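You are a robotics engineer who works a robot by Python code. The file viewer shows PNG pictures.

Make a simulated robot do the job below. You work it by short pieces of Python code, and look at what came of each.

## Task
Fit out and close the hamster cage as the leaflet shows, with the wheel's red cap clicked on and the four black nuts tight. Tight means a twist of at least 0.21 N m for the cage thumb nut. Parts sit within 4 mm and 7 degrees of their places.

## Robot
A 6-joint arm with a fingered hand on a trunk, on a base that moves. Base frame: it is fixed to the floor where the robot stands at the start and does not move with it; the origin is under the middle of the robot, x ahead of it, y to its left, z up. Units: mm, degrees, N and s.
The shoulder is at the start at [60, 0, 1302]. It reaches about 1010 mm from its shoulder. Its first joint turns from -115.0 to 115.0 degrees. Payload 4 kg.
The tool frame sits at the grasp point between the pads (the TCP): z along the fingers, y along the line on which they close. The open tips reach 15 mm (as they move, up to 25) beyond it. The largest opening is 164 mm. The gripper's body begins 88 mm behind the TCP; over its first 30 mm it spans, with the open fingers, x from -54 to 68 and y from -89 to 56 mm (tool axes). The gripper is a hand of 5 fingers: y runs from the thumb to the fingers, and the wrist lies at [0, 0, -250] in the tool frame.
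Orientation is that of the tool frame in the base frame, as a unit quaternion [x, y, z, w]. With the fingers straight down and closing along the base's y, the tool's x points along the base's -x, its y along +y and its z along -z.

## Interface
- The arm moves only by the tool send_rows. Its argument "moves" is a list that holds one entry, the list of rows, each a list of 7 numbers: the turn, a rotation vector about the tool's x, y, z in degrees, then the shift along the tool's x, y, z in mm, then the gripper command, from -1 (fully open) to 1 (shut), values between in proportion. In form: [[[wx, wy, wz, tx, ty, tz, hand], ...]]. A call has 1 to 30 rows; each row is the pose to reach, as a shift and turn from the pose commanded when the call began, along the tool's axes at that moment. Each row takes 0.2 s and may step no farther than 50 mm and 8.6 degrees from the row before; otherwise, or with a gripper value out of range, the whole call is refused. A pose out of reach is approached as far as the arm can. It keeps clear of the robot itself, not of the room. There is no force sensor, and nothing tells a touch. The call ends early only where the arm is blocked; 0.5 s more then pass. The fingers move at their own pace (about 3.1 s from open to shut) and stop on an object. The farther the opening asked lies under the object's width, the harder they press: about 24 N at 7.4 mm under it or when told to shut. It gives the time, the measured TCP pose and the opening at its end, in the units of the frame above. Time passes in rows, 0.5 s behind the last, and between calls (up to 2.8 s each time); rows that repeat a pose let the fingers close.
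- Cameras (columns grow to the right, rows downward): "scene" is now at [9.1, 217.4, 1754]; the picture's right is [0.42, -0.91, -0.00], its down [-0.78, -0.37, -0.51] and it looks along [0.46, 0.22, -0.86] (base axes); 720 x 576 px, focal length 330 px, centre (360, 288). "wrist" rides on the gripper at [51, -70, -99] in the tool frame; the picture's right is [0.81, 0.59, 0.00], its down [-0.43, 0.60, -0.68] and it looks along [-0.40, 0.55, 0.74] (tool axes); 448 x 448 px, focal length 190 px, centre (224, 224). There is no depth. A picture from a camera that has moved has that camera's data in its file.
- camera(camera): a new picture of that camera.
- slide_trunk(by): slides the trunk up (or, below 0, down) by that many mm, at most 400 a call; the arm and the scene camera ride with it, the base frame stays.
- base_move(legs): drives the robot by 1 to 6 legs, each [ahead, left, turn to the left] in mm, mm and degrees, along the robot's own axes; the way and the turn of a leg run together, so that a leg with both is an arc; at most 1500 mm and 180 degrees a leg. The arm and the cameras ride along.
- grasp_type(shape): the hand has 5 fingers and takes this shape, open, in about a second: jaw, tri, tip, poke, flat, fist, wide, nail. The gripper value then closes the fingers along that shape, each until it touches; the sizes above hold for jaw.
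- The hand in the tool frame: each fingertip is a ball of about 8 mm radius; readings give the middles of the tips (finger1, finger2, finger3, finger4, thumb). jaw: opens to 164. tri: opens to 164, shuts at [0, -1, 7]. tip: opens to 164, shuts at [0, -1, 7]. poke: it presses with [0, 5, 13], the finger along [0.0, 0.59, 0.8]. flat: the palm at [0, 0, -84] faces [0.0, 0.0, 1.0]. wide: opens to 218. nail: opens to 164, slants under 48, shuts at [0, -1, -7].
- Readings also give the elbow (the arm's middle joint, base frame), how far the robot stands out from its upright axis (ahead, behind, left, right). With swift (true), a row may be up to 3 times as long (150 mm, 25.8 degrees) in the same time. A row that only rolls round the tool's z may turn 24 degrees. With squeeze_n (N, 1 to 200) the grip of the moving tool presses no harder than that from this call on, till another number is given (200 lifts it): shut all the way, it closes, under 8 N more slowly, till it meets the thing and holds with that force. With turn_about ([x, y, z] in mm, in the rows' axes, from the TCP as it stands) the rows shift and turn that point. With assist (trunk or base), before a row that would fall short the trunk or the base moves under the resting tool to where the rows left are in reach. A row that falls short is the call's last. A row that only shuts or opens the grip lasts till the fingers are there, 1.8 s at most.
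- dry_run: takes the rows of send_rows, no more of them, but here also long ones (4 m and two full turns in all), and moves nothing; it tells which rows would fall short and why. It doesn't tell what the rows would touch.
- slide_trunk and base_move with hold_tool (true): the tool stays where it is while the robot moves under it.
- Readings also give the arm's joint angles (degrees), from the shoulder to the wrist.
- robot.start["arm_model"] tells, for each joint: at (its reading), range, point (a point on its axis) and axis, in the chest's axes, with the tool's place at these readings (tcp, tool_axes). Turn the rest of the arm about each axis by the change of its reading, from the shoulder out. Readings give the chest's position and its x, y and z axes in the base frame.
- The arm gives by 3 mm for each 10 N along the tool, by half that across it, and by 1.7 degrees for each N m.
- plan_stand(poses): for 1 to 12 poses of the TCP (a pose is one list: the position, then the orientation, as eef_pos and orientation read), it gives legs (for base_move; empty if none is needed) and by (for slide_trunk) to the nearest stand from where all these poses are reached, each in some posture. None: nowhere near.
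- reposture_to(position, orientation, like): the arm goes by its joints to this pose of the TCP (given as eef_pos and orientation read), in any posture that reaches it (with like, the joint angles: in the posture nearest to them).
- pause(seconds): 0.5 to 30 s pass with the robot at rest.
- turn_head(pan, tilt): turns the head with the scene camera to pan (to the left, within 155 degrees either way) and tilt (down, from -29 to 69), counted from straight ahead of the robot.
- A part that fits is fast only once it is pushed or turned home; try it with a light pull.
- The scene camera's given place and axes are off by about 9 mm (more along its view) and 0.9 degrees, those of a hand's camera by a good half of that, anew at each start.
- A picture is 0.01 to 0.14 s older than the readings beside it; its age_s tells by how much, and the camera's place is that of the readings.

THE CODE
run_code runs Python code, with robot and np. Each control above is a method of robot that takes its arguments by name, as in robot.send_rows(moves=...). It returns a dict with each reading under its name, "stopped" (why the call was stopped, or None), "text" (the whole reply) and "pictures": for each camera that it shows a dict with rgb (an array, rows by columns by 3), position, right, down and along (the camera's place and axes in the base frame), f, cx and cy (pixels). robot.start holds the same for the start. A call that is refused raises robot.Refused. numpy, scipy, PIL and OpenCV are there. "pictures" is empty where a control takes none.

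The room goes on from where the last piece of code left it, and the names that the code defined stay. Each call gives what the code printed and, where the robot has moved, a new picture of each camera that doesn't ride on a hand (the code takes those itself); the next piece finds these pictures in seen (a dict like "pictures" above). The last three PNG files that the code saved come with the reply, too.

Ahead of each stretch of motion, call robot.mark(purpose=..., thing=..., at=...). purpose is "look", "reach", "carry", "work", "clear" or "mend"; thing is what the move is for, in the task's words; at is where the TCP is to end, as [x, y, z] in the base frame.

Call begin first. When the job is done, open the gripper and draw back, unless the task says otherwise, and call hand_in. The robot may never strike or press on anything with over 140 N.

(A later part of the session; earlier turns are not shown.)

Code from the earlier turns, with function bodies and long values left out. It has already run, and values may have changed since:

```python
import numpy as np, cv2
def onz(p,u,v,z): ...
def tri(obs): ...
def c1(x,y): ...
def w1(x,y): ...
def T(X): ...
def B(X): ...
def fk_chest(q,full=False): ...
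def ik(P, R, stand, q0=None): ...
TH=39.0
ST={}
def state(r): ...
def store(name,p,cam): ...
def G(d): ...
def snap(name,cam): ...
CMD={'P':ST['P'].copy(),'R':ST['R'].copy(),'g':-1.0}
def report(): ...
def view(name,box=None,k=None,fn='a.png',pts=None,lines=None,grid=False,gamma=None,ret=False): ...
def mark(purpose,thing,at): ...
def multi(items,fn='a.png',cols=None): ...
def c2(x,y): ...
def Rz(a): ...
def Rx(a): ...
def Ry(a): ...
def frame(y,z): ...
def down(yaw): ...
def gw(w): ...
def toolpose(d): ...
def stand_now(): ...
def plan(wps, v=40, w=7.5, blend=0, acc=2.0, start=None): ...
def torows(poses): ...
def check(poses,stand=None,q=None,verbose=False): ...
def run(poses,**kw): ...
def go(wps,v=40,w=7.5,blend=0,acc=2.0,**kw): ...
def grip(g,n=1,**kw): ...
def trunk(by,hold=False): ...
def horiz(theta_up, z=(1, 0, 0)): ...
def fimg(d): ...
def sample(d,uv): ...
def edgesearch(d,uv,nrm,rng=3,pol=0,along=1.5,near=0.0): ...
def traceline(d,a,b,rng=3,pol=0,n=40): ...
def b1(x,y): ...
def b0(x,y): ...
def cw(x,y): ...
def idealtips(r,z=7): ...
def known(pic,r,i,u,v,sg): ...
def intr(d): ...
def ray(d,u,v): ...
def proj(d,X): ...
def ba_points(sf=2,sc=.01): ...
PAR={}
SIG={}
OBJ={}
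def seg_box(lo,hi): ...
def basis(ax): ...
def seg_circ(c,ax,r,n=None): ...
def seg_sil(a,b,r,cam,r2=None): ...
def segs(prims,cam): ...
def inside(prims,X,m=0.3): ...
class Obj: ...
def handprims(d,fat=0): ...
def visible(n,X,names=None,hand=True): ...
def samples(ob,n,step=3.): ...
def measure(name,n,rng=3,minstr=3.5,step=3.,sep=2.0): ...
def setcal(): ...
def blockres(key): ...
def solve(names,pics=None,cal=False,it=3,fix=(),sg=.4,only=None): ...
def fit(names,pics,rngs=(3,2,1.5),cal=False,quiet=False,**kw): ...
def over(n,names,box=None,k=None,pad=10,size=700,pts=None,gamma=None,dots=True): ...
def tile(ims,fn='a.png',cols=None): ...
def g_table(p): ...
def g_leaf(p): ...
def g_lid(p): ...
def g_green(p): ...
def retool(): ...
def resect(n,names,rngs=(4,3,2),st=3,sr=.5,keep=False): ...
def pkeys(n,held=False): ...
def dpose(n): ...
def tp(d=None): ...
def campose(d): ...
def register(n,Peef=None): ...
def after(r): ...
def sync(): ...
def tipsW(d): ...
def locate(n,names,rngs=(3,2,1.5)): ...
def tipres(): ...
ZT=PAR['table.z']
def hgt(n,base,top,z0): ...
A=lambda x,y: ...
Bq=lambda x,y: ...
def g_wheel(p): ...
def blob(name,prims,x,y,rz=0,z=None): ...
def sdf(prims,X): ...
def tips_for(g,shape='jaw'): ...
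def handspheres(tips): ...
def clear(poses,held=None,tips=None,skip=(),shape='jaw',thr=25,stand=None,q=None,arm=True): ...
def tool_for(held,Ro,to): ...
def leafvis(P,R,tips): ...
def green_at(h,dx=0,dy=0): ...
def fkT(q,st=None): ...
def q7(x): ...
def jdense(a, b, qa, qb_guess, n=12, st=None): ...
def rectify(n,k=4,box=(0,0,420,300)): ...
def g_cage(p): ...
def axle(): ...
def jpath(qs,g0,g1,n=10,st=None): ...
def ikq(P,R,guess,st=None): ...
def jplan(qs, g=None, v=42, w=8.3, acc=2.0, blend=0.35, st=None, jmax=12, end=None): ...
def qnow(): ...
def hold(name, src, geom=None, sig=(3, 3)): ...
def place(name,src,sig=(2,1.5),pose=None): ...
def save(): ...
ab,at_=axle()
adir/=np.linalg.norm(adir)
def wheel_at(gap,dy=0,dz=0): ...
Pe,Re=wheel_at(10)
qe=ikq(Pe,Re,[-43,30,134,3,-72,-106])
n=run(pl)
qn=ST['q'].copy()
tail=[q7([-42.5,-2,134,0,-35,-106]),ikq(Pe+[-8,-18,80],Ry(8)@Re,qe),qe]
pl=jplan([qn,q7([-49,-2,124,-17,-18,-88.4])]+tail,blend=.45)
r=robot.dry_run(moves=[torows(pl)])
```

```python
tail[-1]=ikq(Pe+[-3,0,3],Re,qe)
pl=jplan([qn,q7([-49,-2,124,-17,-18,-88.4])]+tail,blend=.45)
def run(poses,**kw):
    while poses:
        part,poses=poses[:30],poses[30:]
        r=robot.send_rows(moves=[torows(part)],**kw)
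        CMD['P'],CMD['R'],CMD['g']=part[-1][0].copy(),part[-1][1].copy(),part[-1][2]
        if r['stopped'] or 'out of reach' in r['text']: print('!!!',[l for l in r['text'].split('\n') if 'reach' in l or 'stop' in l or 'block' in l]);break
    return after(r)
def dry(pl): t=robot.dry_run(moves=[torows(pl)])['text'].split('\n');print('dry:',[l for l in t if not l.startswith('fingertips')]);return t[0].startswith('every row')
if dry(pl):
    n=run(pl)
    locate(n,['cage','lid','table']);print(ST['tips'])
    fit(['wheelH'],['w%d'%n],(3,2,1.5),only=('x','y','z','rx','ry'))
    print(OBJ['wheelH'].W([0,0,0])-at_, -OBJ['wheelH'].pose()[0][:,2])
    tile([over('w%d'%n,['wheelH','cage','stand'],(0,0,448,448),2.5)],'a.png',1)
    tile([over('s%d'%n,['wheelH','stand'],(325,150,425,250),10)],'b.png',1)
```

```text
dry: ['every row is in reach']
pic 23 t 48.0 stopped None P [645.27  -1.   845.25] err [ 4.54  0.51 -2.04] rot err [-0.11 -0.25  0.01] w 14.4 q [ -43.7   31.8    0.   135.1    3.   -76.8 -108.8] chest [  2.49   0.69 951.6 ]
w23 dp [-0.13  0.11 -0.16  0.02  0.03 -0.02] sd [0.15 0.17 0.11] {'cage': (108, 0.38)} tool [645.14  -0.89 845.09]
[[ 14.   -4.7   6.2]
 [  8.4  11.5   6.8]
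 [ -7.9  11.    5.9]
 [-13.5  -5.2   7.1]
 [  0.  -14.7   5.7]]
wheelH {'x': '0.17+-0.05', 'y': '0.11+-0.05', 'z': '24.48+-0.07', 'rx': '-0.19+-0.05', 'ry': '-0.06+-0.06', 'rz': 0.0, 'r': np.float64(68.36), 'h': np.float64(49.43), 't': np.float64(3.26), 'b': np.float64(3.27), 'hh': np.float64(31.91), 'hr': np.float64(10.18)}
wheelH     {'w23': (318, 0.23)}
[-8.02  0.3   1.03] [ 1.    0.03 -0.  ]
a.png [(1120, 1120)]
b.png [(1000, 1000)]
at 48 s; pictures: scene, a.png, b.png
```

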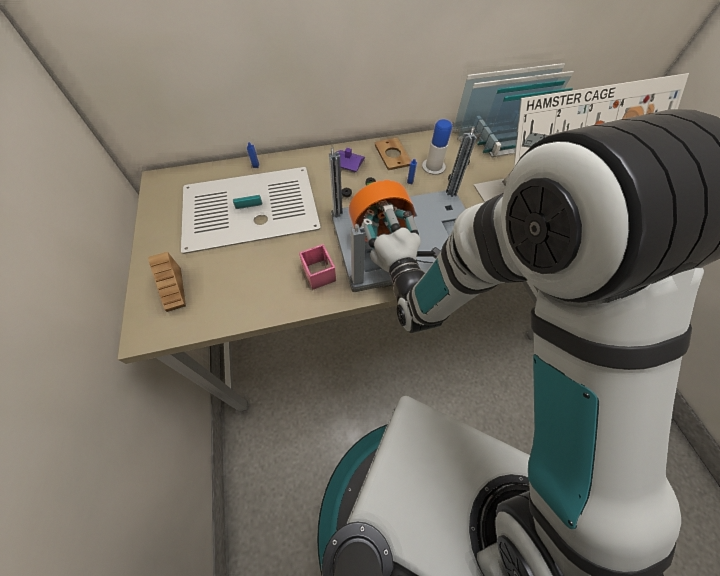

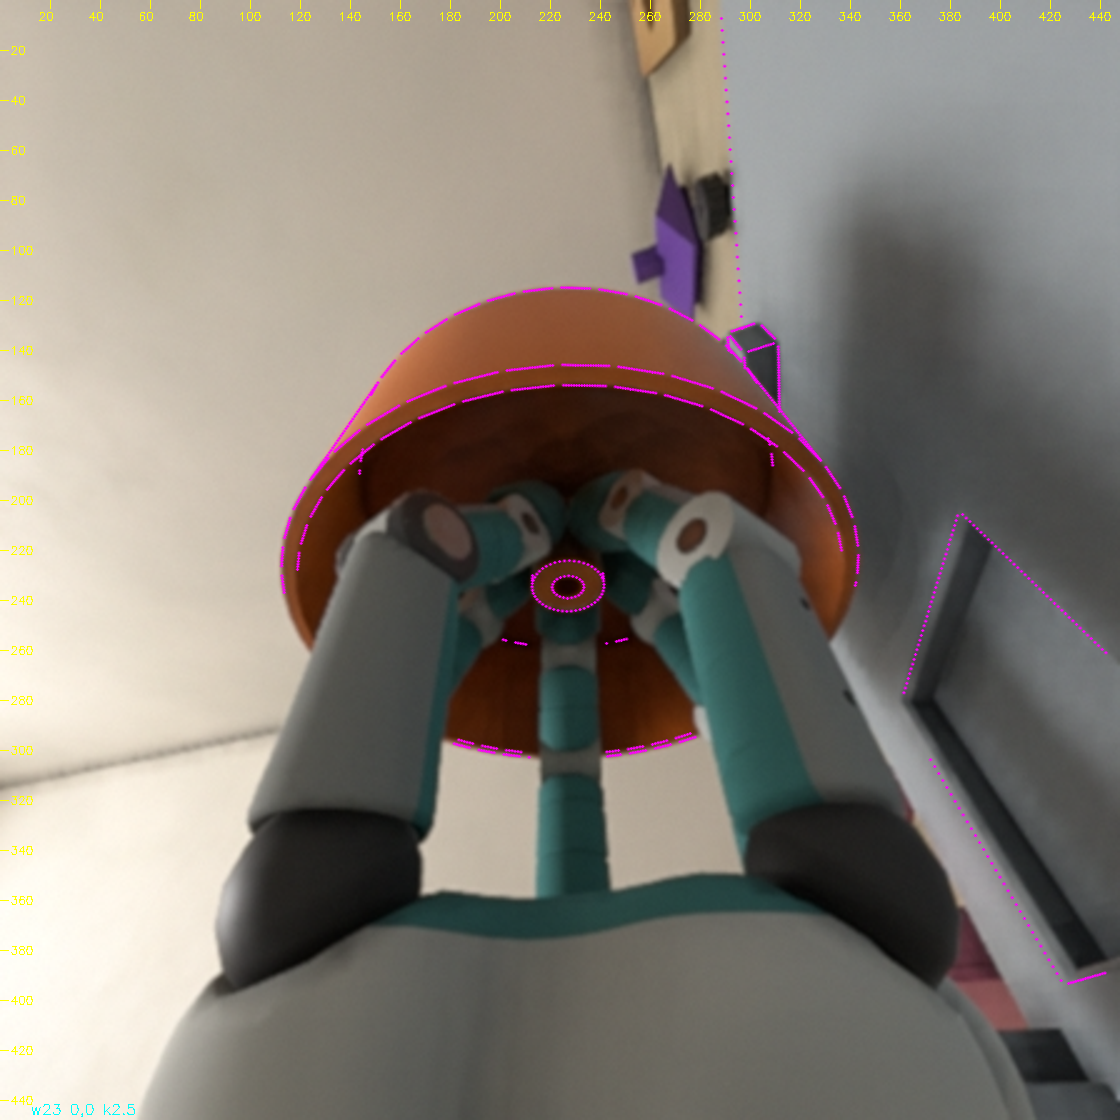

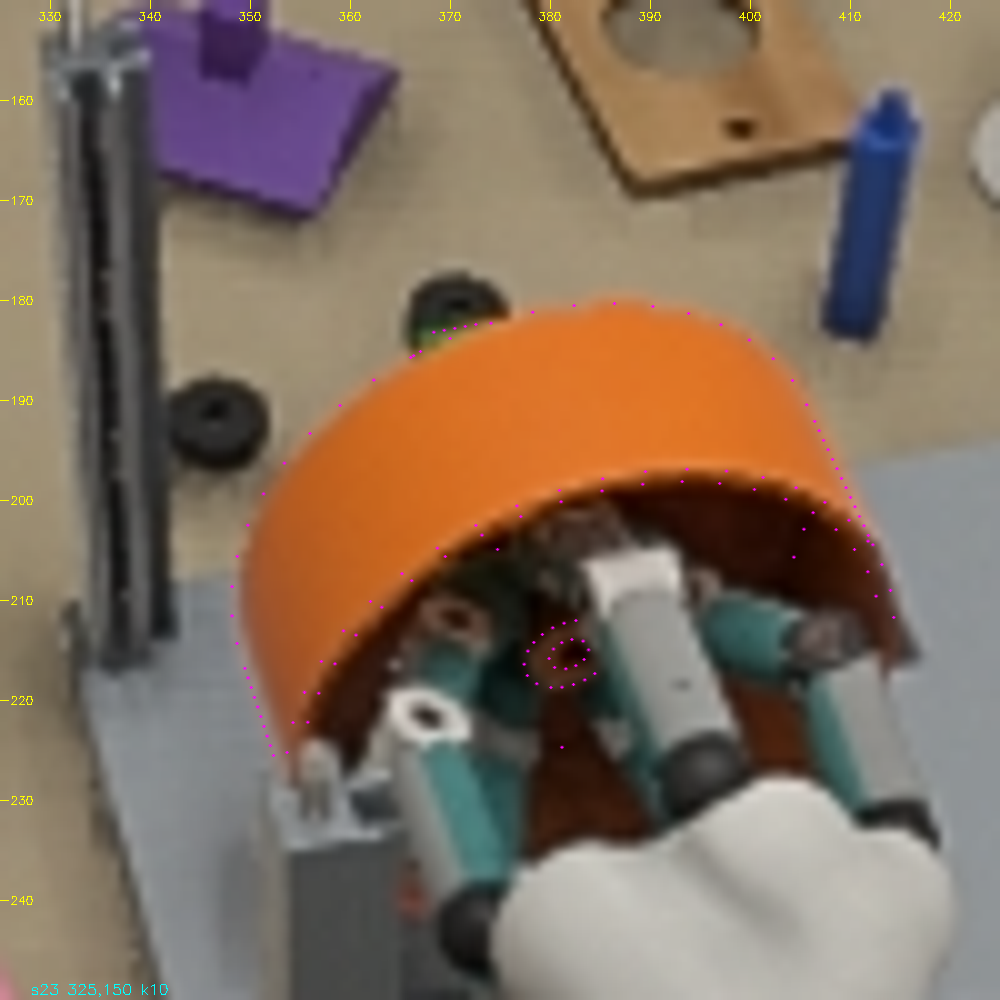

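```python
locate('s22',['cage','lid','table']);locate('s23',['cage','lid','table'])
print('tip',proj('s22',at_),'seen 376.8,202.6; base',proj('s22',ab),'seen 372,189.5; hole',proj('s23',OBJ['wheelH'].W([0,0,PAR['wheel.hh']],'s23')),'seen 382,215.3')
sync();Pe,Re=wheel_at(-8);print(Pe-CMD['P'])
mark('work','wheel',wheel_at(-43)[0])
Pa,_=wheel_at(3)
n=go([(Pa,Re,None),(Pe,Re,None)],v=4,acc=1)
locate(n,['cage']);print(ST['tips'],tp()[0]-CMD['P'])
fit(['wheelH'],['w%d'%n],(3,2,1.5),only=('x','y','z','rx','ry'))
print(OBJ['wheelH'].W([0,0,0])-at_, -OBJ['wheelH'].pose()[0][:,2])
```

```text
s22 dp [ 0.43 -0.03  0.33 -0.03 -0.    0.02] sd [0.43 0.48 0.5 ] {'cage': (219, 0.17), 'lid': (115, 0.08), 'table': (88, 0.09)} tool [ 658.89  107.88 1043.33]
s23 dp [ 0.61  0.24  0.18 -0.04 -0.    0.01] sd [0.4  0.46 0.46] {'cage': (229, 0.25), 'lid': (117, 0.07), 'table': (77, 0.1)} tool [645.14  -0.89 845.09]
tip [377.01 203.24] seen 376.8,202.6; base [371.63 190.17] seen 372,189.5; hole [381.96 215.73] seen 382,215.3
[16.02 -0.01 -1.03]
pic 24 t 49.9 stopped None P [660.76  -0.35 843.34] err [-0.4   0.55 -0.72] rot err [-0.14 -0.06 -0.08] w 14.8 q [ -43.8   32.9    0.   132.6    3.3  -75.4 -108.9] chest [  2.21   0.66 951.5 ]
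w24 dp [ 0.94  1.58 -1.3   0.04  0.05  0.01] sd [0.17 0.2  0.14] {'cage': (93, 0.24)} tool [661.7    1.23 842.04]
[[ 14.   -4.7   6.2]
 [  8.8  10.7   6.6]
 [ -7.9  11.    5.9]
 [-13.5  -5.2   7.1]
 [  0.1 -16.    5.2]] [ 0.54  2.13 -2.02]
wheelH {'x': '-0.20+-0.05', 'y': '-0.17+-0.04', 'z': '24.15+-0.07', 'rx': '-0.20+-0.05', 'ry': '-1.41+-0.07', 'rz': 0.0, 'r': np.float64(68.36), 'h': np.float64(49.43), 't': np.float64(3.26), 'b': np.float64(3.27), 'hh': np.float64(31.91), 'hr': np.float64(10.18)}
wheelH     {'w24': (323, 0.25)}
[ 8.22  2.14 -1.6 ] [1.   0.03 0.02]
at 50 s; pictures: scene
```

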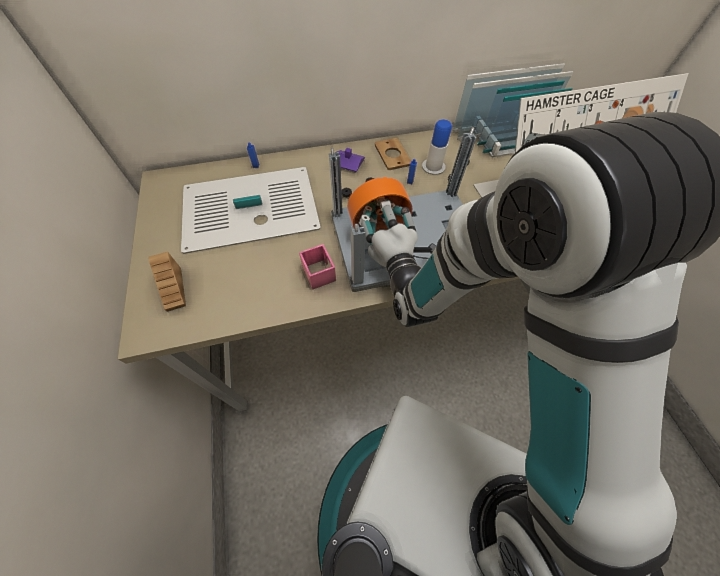

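```python
P0=CMD['P'].copy()
n=go([(P0+adir*4+[0,-1,1.2],None,None),(P0+adir*29+[0,-1,1.2],None,None)],v=8,acc=1)
locate(n,['cage']);print(ST['tips'],tp()[0]-CMD['P'])
fit(['wheelH'],['w%d'%n],(3,2,1.5),only=('x','y','z','rx','ry'))
print(OBJ['wheelH'].W([0,0,0])-at_, -OBJ['wheelH'].pose()[0][:,2])
tile([over('w%d'%n,['wheelH','cage'],(170,100,448,400),4)],'a.png',1)
```

```text
pic 25 t 51.4 stopped None P [691.39  -1.14 843.09] err [ 1.24 -0.   -2.08] rot err [-0.16 -0.13 -0.01] w 14.7 q [ -43.3   35.     0.   127.3    2.9  -72.2 -109. ] chest [  2.39   0.89 951.6 ]
w25 dp [ 1.14  1.01 -0.46  0.03  0.02 -0.02] sd [0.12 0.17 0.12] {'cage': (68, 0.2)} tool [692.53  -0.13 842.63]
[[ 14.   -4.7   6.2]
 [  7.7  10.9   6.6]
 [ -8.8  11.1   6. ]
 [-13.5  -5.2   7.1]
 [  0.1 -16.    5.2]] [ 2.38  1.01 -2.54]
wheelH {'x': '0.00+-0.06', 'y': '-0.15+-0.05', 'z': '24.29+-0.08', 'rx': '-0.16+-0.05', 'ry': '-0.17+-0.07', 'rz': 0.0, 'r': np.float64(68.36), 'h': np.float64(49.43), 't': np.float64(3.26), 'b': np.float64(3.27), 'hh': np.float64(31.91), 'hr': np.float64(10.18)}
wheelH     {'w25': (314, 0.24)}
[39.19  0.76 -1.17] [1.   0.03 0.  ]
a.png [(1112, 1200)]
at 51 s; pictures: scene, a.png
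```

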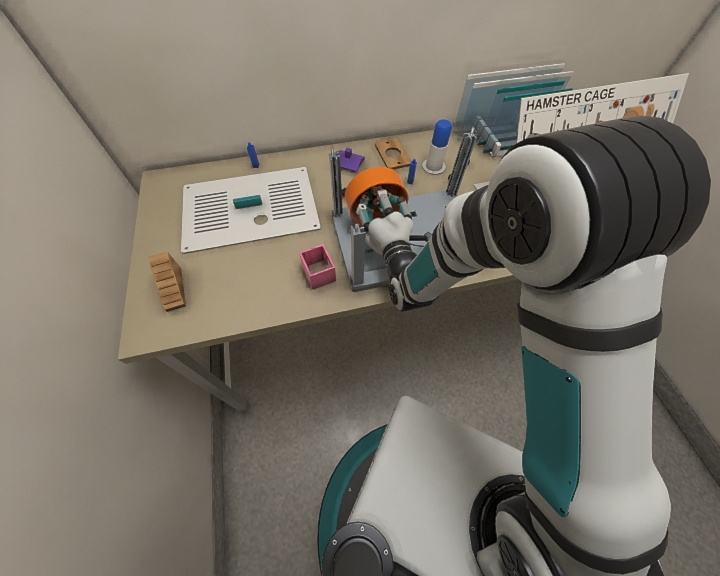

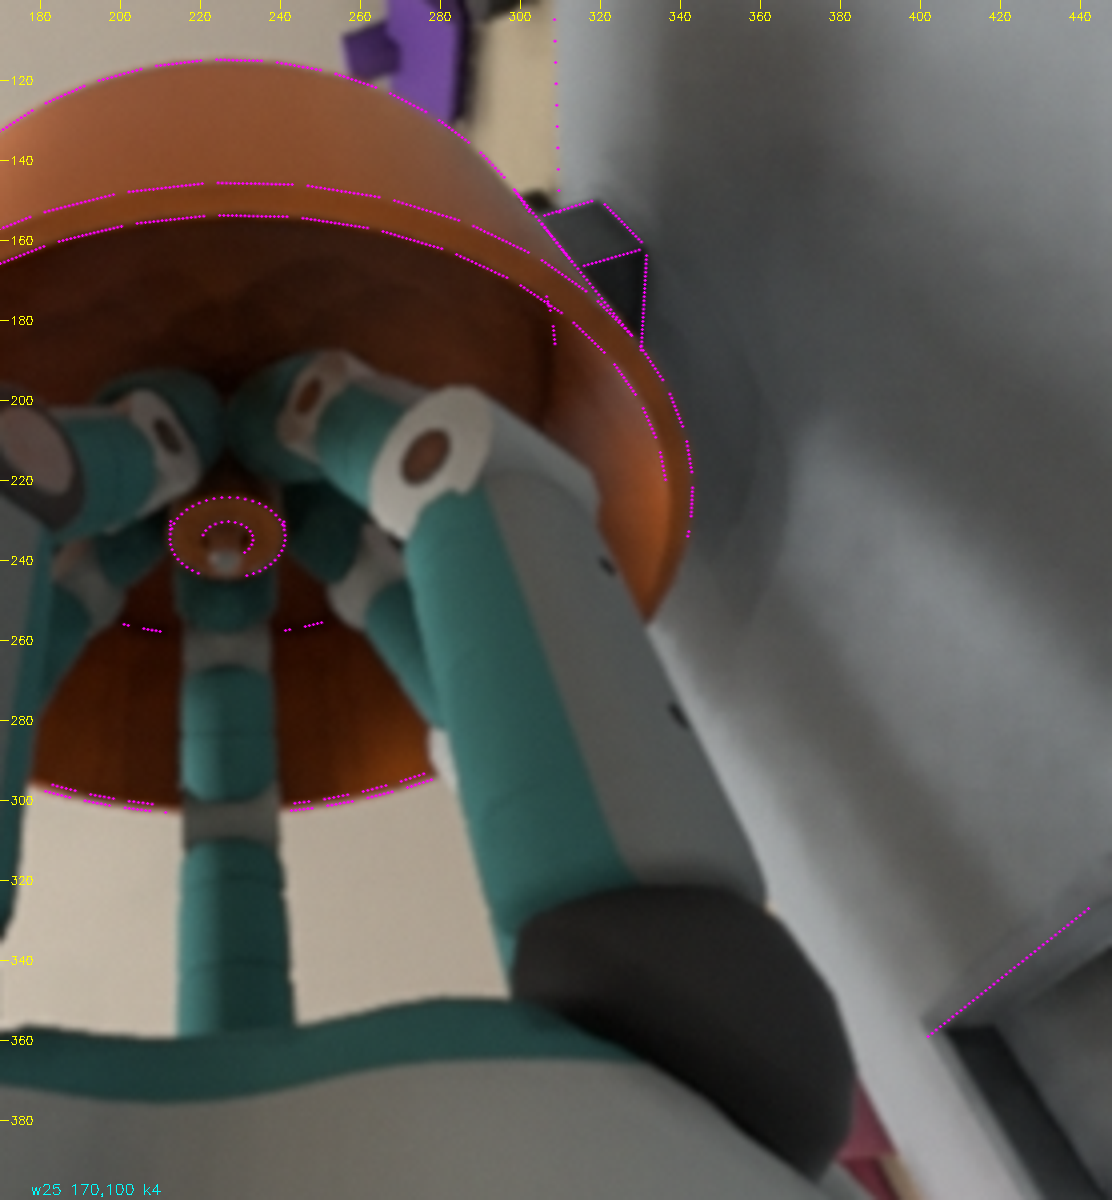

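```python
P0=CMD['P'].copy()
n=go([(P0+adir*6+[0,0,.6],None,None)],v=4,acc=1)
locate(n,['cage']);print(ST['tips'],tp()[0]-CMD['P'])
fit(['wheelH'],['w%d'%n],(2,1.5),only=('x','y','z','rx','ry'))
print(OBJ['wheelH'].W([0,0,0])-at_, -OBJ['wheelH'].pose()[0][:,2])
tile([over('w%d'%n,['wheelH'],(190,200,270,280),8,gamma=.6,dots=False,pts=at_)],'a.png',1)
```

```text
pic 26 t 52.5 stopped None P [695.72   0.2  843.48] err [-0.43  1.18 -2.27] rot err [-0.15  0.   -0.  ] w 14.7 q [ -43.3   35.2    0.   126.5    2.9  -71.5 -109. ] chest [  2.55   0.77 951.6 ]
w26 dp [-0.53 -1.49  0.4   0.07  0.14 -0.05] sd [0.2  0.18 0.09] {'cage': (87, 0.22)} tool [695.19  -1.29 843.88]
[[ 14.   -4.7   6.2]
 [  7.7  10.9   6.6]
 [ -8.8  11.1   6. ]
 [-13.5  -5.2   7.1]
 [  0.1 -16.    5.2]] [-0.96 -0.3  -1.86]
wheelH {'x': '0.04+-0.06', 'y': '-0.18+-0.05', 'z': '24.26+-0.08', 'rx': '-0.12+-0.05', 'ry': '-0.26+-0.07', 'rz': 0.0, 'r': np.float64(68.36), 'h': np.float64(49.43), 't': np.float64(3.26), 'b': np.float64(3.27), 'hh': np.float64(31.91), 'hr': np.float64(10.18)}
wheelH     {'w26': (312, 0.25)}
[41.82 -0.45 -0.05] [ 1.    0.03 -0.  ]
a.png [(640, 640)]
at 52 s; pictures: scene, a.png
```

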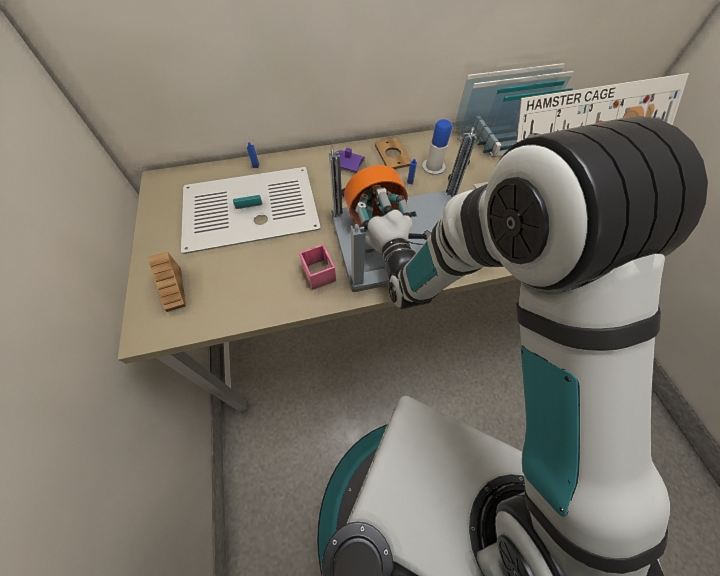

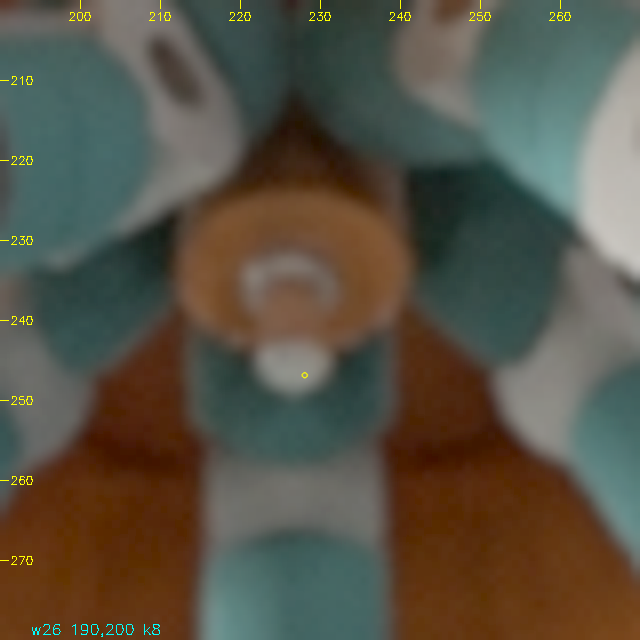

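```python
place('wheelP','wheelH')
P0=CMD['P'].copy();R0=CMD['R'].copy();mark('clear','wheel',P0+[-62,-12,6])
pl=[(P0-adir*1,R0,gw(42))]*1+plan([(P0-adir*35,R0,gw(46)),(P0+[-62,-12,6],R0,gw(46))],v=20,acc=1.5,blend=.5,start=(P0-adir*1,R0,gw(42)))
pl=[(P0,R0,gw(42))]+pl[1:]
check(pl);clear(pl[1:]);n=run(pl)
locate(n,['cage']);fit(['wheelP'],['w%d'%n],(2,1.5),only=('x','y','z','rx','ry'),quiet=True);print(OBJ['wheelP'].W([0,0,0])-at_,OBJ['wheelP'].pose()[0][:,2])
tile([over('w%d'%n,['wheelP','cage'],(130,90,400,290),4,pts=at_)],'a.png',1)
print('right foot',onz('s1',512,352,0),'left foot',onz('s1',255,418,0))
print('right wall',onz('s1',575,360,0),onz('s1',622,440,0),'left wall',onz('s1',240,430,0),onz('s1',243,560,0))
```

```text
6 rows; max err 0.0 qmin [ -43.26   29.82  126.47    1.3   -76.72 -108.82] qmax [ -41.81   35.09  137.36    2.83  -71.11 -108.25] max step 3.1532297131696225 end [ -41.81   29.82  137.36    1.3   -76.72 -108.25]
clear: wheelP/f4 6.4@0, wheelP/f3 7.5@0, wheelP/th 7.9@0, wheelP/f1 9.2@0, wheelP/k4 9.6@0, wheelP/f2 9.7@0, wheelP/k3 10.2@0, wheelP/kth 10.2@0, wheelP/k2 11.3@0, wheelP/k1 11.4@0, stand/f2 14.7@0, stand/f1 16.3@0, cage/palm 16.6@1, stand/f3 16.7@0
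pic 27 t 55.2 stopped None P [635.3  -13.58 850.3 ] err [ 1.15 -0.6  -1.44] rot err [-0.14 -0.02  0.07] w 44.8 q [ -41.7   30.     0.   137.3    1.2  -77.  -108.4] chest [  2.49   0.69 951.6 ]
w27 dp [ 1.27 -0.23 -0.63  0.01  0.1  -0.02] sd [0.23 0.25 0.12] {'cage': (93, 0.44)} tool [636.56 -13.81 849.67]
[41.71  0.37  0.1 ] [-1.   -0.03 -0.01]
a.png [(1080, 800)]
right foot [ 541.73 -728.99    0.  ] left foot [512.81 550.53   0.  ]
right wall [  433.52 -1017.85     0.  ] [   59.25 -1019.83     0.  ] left wall [476.89 618.46   0.  ] [ 17.24 626.92   0.  ]
at 55 s; pictures: scene, a.png
```

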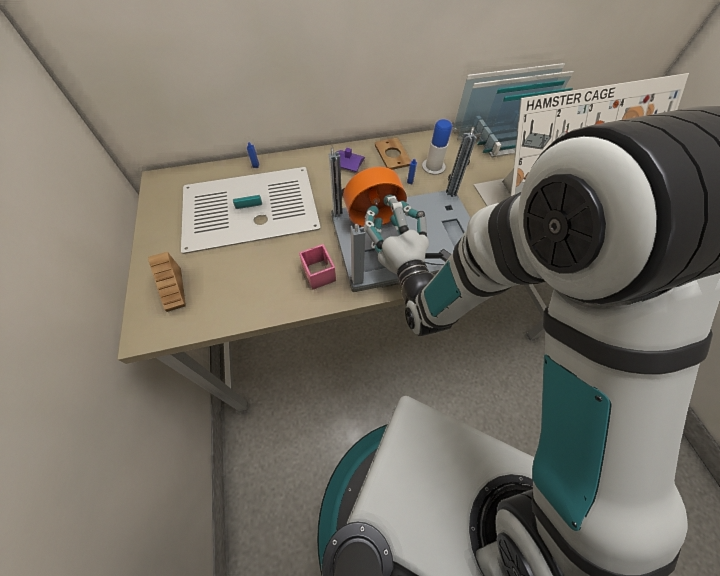

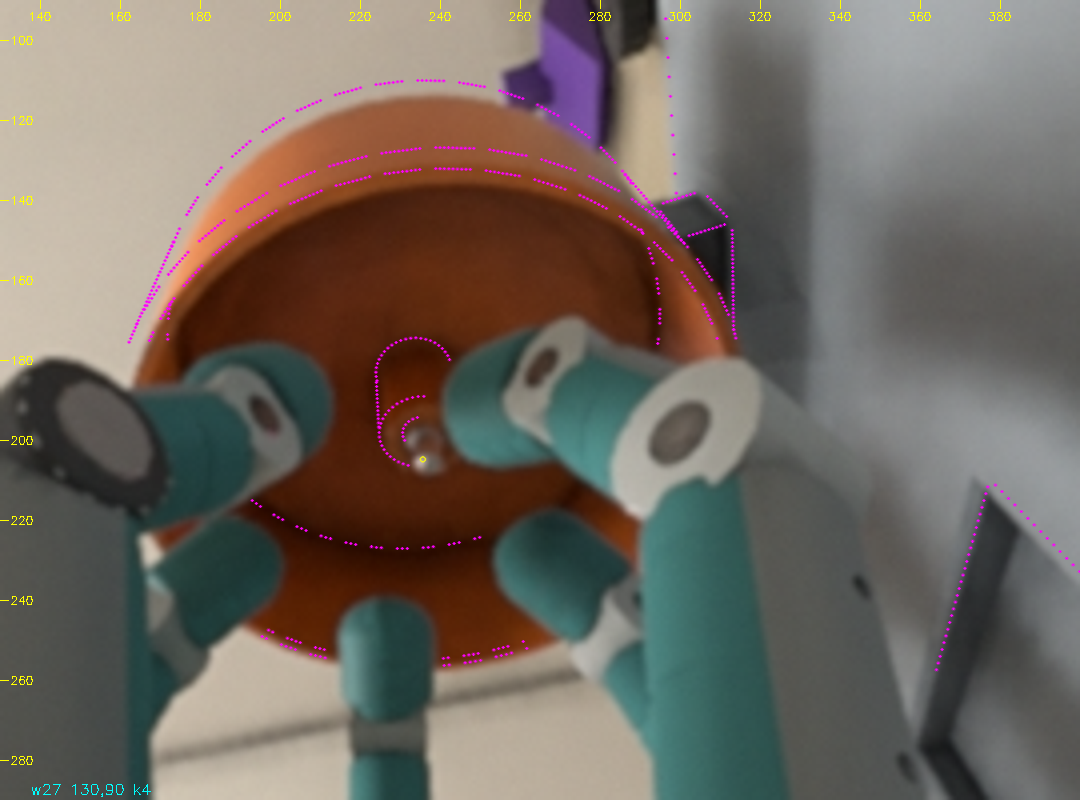

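```python
for n_ in('s18','s22','s23','s27'):
    locate(n_,['lid','table']);old={k:PAR['cage.'+k] for k in('x','y','rz')}
    fit(['cage'],[n_],(2,1.5),only=('x','y','rz'),quiet=True);print(n_,[round(PAR['cage.'+k]-old[k],2) for k in old])
    for k in old: PAR['cage.'+k]=old[k]
for k in('rx','ry','rz'): SIG['wheelP.'+k]=3
PAR['wheelP.y']+=1;PAR['wheelP.rz']-=3
fit(['wheelP'],['w27','s27'],(6,5,4,3,2,1.5),only=('x','y','z','ry','rz'));print(OBJ['wheelP'].W([0,0,0])-at_,OBJ['wheelP'].W([0,0,32])-at_,OBJ['wheelP'].pose()[0][:,2])
tile([over('w27',['wheelP','cage'],(130,90,400,290),3,pts=at_),over('s27',['wheelP'],(335,155,425,235),8,pts=at_)],'a.png')
```

```text
s18 dp [ 0.14 -0.08  0.21 -0.03 -0.01  0.01] sd [0.51 0.65 0.47] {'lid': (6, 0.16), 'table': (87, 0.07)} tool [577.64 308.83 850.55]
Traceback (most recent call last):
  File "code55", line 4, in <module>
    fit(['cage'],[n_],(2,1.5),only=('x','y','rz'),quiet=True);print(n_,[round(PAR['cage.'+k]-old[k],2) for k in old])
    ~~~^^^^^^^^^^^^^^^^^^^^^^^^^^^^^^^^^^^^^^^^^^^^^^^^^^^^^^
ValueError: need at least one array to concatenate
at 55 s; pictures: none, as the robot has not moved
```

```python
def cagecheck(ns):
    for n_ in ns:
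        locate(n_,['lid','table']);old={k:PAR['cage.'+k] for k in('x','y','rz')}
        fit(['cage'],[n_],(2,1.5),only=('x','y','rz'),quiet=True);print(n_,'cage shift',[round(PAR['cage.'+k]-old[k],2) for k in old])
        for k in old: PAR['cage.'+k]=old[k]
cagecheck(('s22','s23','s27'))
for k in('rx','ry','rz'): SIG['wheelP.'+k]=3
PAR['wheelP.y']+=1;PAR['wheelP.rz']-=3
fit(['wheelP'],['w27','s27'],(6,5,4,3,2,1.5),only=('x','y','z','ry','rz'));print(OBJ['wheelP'].W([0,0,0])-at_,OBJ['wheelP'].W([0,0,32])-at_,OBJ['wheelP'].pose()[0][:,2])
tile([over('w27',['wheelP','cage'],(130,90,400,290),3,pts=at_),over('s27',['wheelP'],(335,155,425,235),8,pts=at_)],'a.png')
```

```text
s22 dp [ 0.38 -0.03  0.02 -0.02 -0.01  0.01] sd [0.49 0.62 0.61] {'lid': (115, 0.08), 'table': (88, 0.1)} tool [ 658.89  107.88 1043.33]
s22 cage shift [np.float64(-0.14), np.float64(0.28), np.float64(0.06)]
s23 dp [ 0.43  0.01 -0.02 -0.01 -0.01  0.  ] sd [0.49 0.62 0.61] {'lid': (117, 0.08), 'table': (77, 0.1)} tool [645.14  -0.89 845.09]
s23 cage shift [np.float64(-0.22), np.float64(-0.12), np.float64(-0.03)]
s27 dp [ 0.3  -0.05  0.01 -0.02 -0.01  0.  ] sd [0.49 0.62 0.61] {'lid': (117, 0.08), 'table': (78, 0.11)} tool [636.56 -13.81 849.67]
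s27 cage shift [np.float64(-0.27), np.float64(0.12), np.float64(-0.07)]
wheelP {'x': '718.03+-0.19', 'y': '3.09+-0.09', 'z': '843.42+-0.09', 'rx': np.float64(-0.07), 'ry': '-1.80+-0.11', 'rz': '0.41+-0.08', 'r': np.float64(68.36), 'h': np.float64(49.43), 't': np.float64(3.26), 'b': np.float64(3.27), 'hh': np.float64(31.91), 'hr': np.float64(10.18)}
wheelP     {'w27': (181, 0.18), 's27': (98, 0.54)}
[40.4   3.48 -0.3 ] [ 8.43  2.45 -1.23] [-1.   -0.03 -0.03]
a.png [(810, 600), (720, 640)]
at 55 s; pictures: a.png
```

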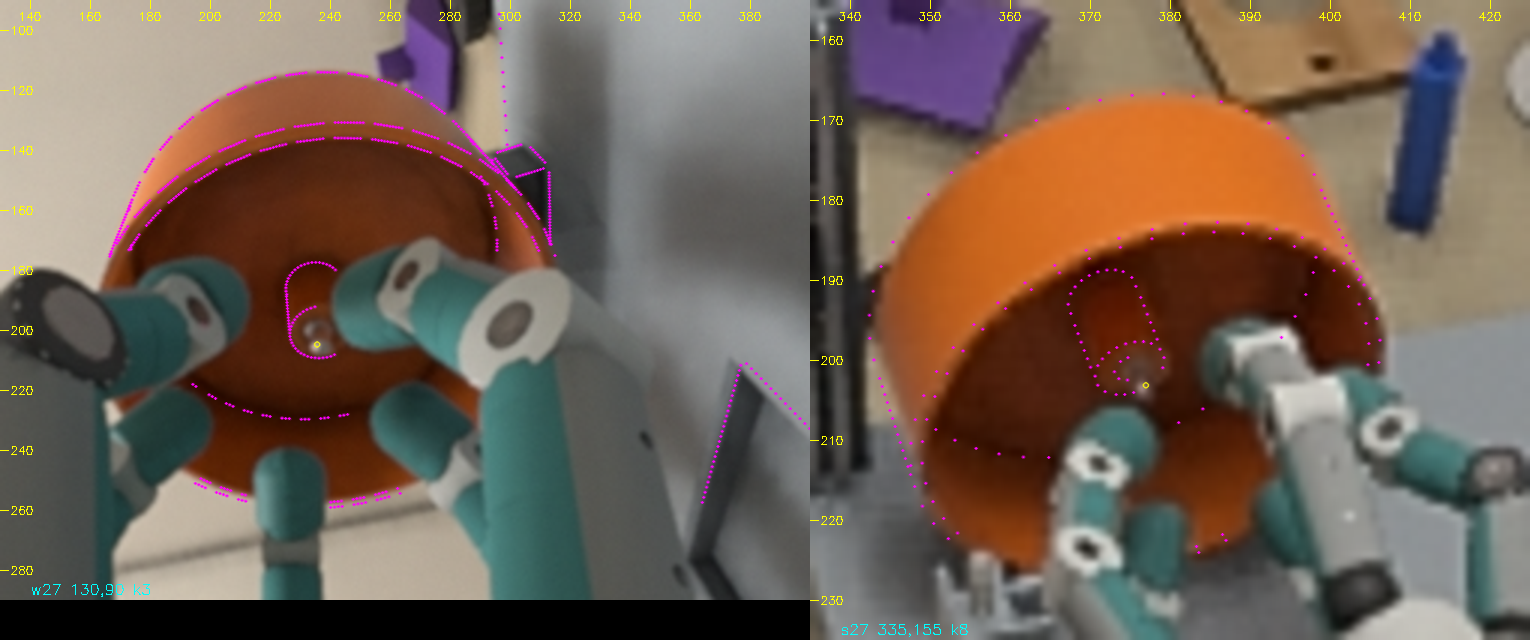

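```python
def drive(X,Y,H=0,hold=False):
    x,y,h=ST['xyh'];tgt=B([X,Y,0]);d=Rz(-h)@(tgt-[x,y,0]);th=np.radians(H+TH-h)
    V=np.eye(2) if abs(th)<1e-4 else np.array([[np.sin(th),-(1-np.cos(th))],[1-np.cos(th),np.sin(th)]])/th
    a=np.linalg.solve(V,d[:2]);leg=[float(a[0]),float(a[1]),float(np.degrees(th))];print('leg',np.round(leg,1))
    r=robot.base_move(legs=[leg],hold_tool=True) if hold else robot.base_move(legs=[leg])
    n=after(r);sync();print('base',T([*ST['xyh'][:2],0])[:2],ST['xyh'][2]-TH);return n
def stand_now(): return (ST['chest'][0],ST['chest'][1],ST['xyh'][2]-TH,ST['chest'][2])
mark('reach','red cap',[945,-690,775])
n=trunk(300)
n=drive(285,-380,0)
```

```text
pic 28 t 59.4 stopped None P [ 635.57  -13.83 1149.34] err [ 1.42 -0.84 -2.4 ] rot err [-0.16  0.04 -0.07] w 44.8 q [ -41.6   30.     0.   137.3    1.1  -77.1 -108.3] chest [   3.9     2.12 1250.9 ]
leg [ 402.6 -268.9   38.8]
pic 29 t 62.7 stopped None P [ 776.37    1.4  1149.75] err [142.22  14.38  -2.  ] rot err [-0.06 -0.1  38.26] w 44.8 q [ -41.6   29.9    0.   137.4    1.1  -77.1 -108.3] chest [ 271.81 -379.4  1251.2 ]
base [ 269.34 -383.72] -0.7000000000000028
at 63 s; pictures: scene
```

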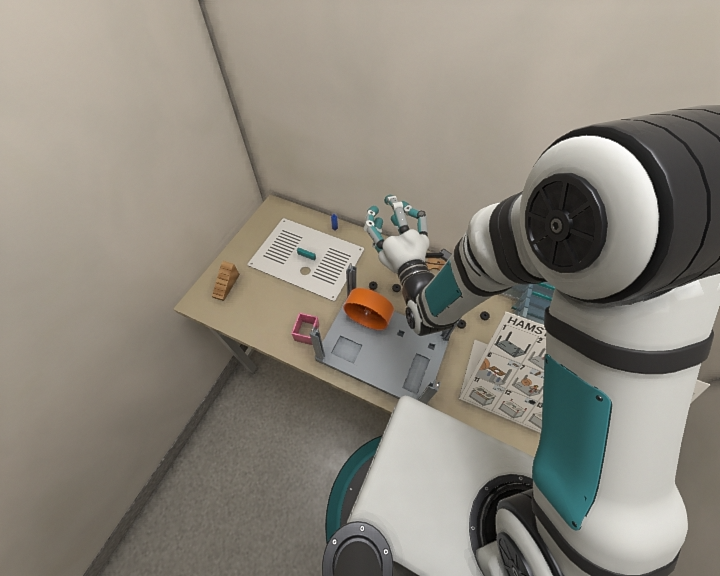

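```python
locate('s29',['cage','lid','table'],(4,3,2))
for z in (755,765): print(onz('s0',*c1(1357,224),z))
st=stand_now();print(st)
Ph=np.array([935,-700,990.])
for psi in (60,90,120): print(psi,ikq(Ph,down(psi),[25,40,60,0,60,-100]),ikq([945,-700,765],down(psi),[25,60,60,0,40,-100]))
```

```text
s29 dp [-0.1   0.16  0.01  0.01 -0.   -0.03] sd [0.57 0.55 0.55] {'cage': (204, 0.2), 'lid': (85, 0.09), 'table': (77, 0.11)} tool [ 776.37    1.4  1149.75]
[ 963.1  -702.99  755.  ]
[ 954.83 -694.13  765.  ]
(np.float64(271.80581824366703), np.float64(-379.4048460007998), np.float64(-0.7000000000000028), np.float64(1251.2))
60 [ 27.15  56.78   0.    63.91  -0.05  59.36 -87.82] [ 26.78  85.63   0.    43.56  -0.06  50.87 -87.44]
90 [  27.15   56.79    0.     63.9    -0.05   59.37 -117.82] [  26.78   85.64    0.     43.54   -0.06   50.88 -117.44]
120 [  27.15   56.8     0.     63.88   -0.05   59.38 -147.82] [  26.78   85.65    0.     43.52   -0.06   50.89 -147.44]
at 63 s; pictures: none, as the robot has not moved
```

```python
sync();Ph=np.array([945,-705,975.]);Rcap=down(72);qe=ikq(Ph,Rcap,[27,57,64,0,59,-100])
qs=[qnow(),q7([-8,22,112,0,-10,-104]),q7([24,42,72,0,50,-100]),qe]
for q in qs: print(fkT(q)[0])
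pl=jplan(qs,gw(44),v=46,blend=.45);check(pl);clear(pl);ok=dry(pl)
```

```text
[ 776.37    1.4  1149.75]
[1018.05 -292.34 1172.34]
[ 983.66 -680.93 1119.19]
[ 945. -705.  975.]
23 rows; max err 0.0 qmin [ -40.89   24.88   59.76   -0.05  -75.17 -108.23] qmax [ 27.13  60.25 136.51   1.31  60.05 -99.8 ] max step 7.622161937915578 end [ 27.13  60.25  59.76  -0.05  60.05 -99.8 ]
clear: wall/f4 -12.0@12, wall/k4 -7.0@13, wall/f3 -1.9@13, wall/th 7.2@12, wall/k3 9.6@14
dry: ['every row is in reach']
at 63 s; pictures: scene
```

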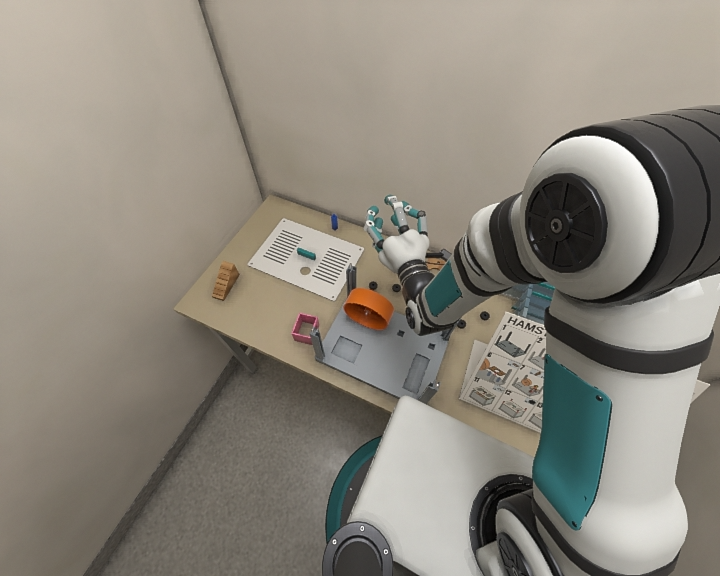

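```python
def clear(poses,*a,_c=clear,**k):
    import io,contextlib,re
    f=io.StringIO()
    with contextlib.redirect_stdout(f): _c(poses,*a,**k)
    s=f.getvalue();print(s,end='');m=re.search(r' (-?[\d.]+)@',s);return float(m.group(1)) if m else 99
qs=[qnow(),q7([-10,17,124,0,-8,-104]),q7([20,30,90,0,48,-100]),qe]
pl=jplan(qs,gw(44),v=46,blend=.45);check(pl)
if clear(pl)>15 and dry(pl):
    n=run(pl);locate(n,['table','cage'])
    tile([over('w%d'%n,['table'],(0,0,448,448),2.5)],'a.png',1)
```

```text
21 rows; max err 0.0 qmin [ -40.85   20.25   59.76   -0.05  -74.91 -108.21] qmax [ 27.13  60.25 136.8    1.31  60.05 -99.8 ] max step 8.934488007319985 end [ 27.13  60.25  59.76  -0.05  60.05 -99.8 ]
clear: all > 25
dry: ['every row is in reach']
pic 30 t 68.0 stopped None P [ 945.76 -703.11  975.41] err [0.76 1.89 0.41] rot err [0.01 0.08 0.38] w 43.6 q [  27.    59.4    0.    60.9    0.    59.5 -100. ] chest [ 272.13 -382.5  1252.  ]
w30 dp [-0.01  0.93 -0.03  0.04  0.   -0.02] sd [0.6  0.29 0.6 ] {'table': (39, 0.22)} tool [ 945.75 -702.18  975.38]
a.png [(1120, 1120)]
at 68 s; pictures: scene, a.png
```

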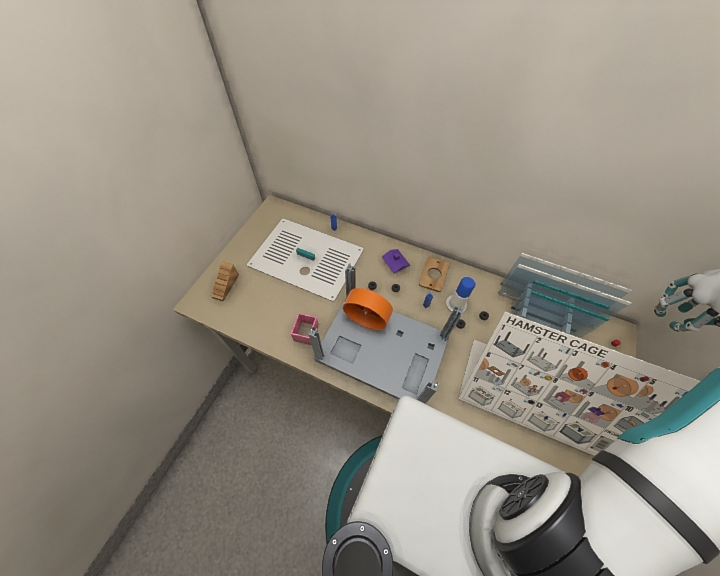

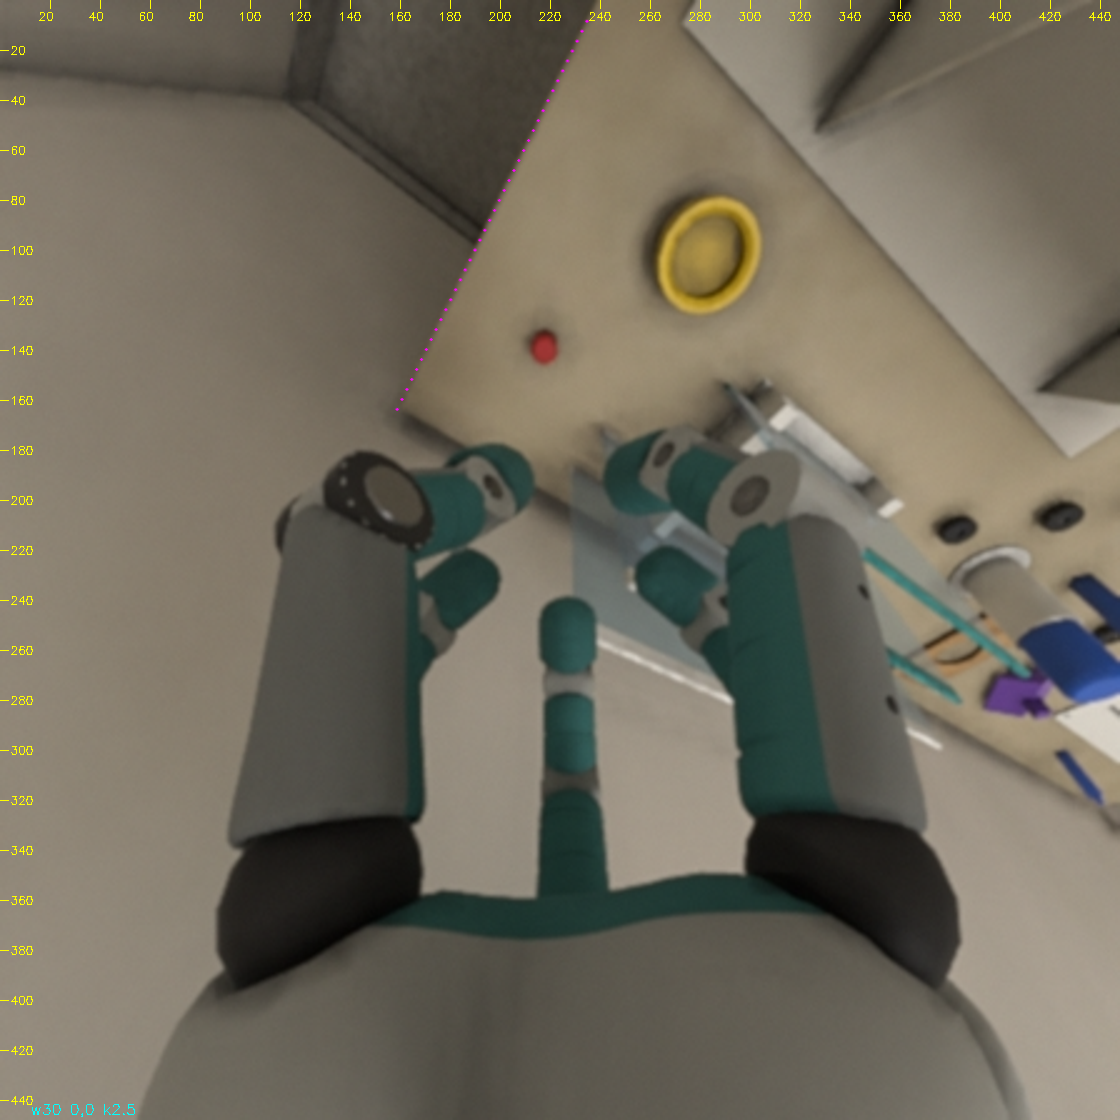

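```python
locate('s30',['cage','lid','table','leaf'])
print(tri([('w30',217.6,138.8),('s30',616,342.5)]),onz('w30',283,102,ZT+25))
view('s30',(490,245,650,365),9,'a.png',grid=True)
view('w30',(195,70,395,310),5,'b.png',grid=True)
```

```text
s30 dp [ 0.21  0.14 -0.12 -0.   -0.01 -0.04] sd [0.53 0.48 0.45] {'cage': (248, 0.16), 'lid': (85, 0.11), 'table': (83, 0.11), 'leaf': (82, 0.19)} tool [ 945.75 -702.18  975.38]
(array([ 960.92, -704.95,  750.18]), [array([ 0., -0.]), array([-0., -0.])]) [ 862.31 -660.73  764.43]
a.png s30 box (490, 245, 650, 365) k 9
b.png w30 box (195, 70, 395, 310) k 5
at 68 s; pictures: a.png, b.png
```

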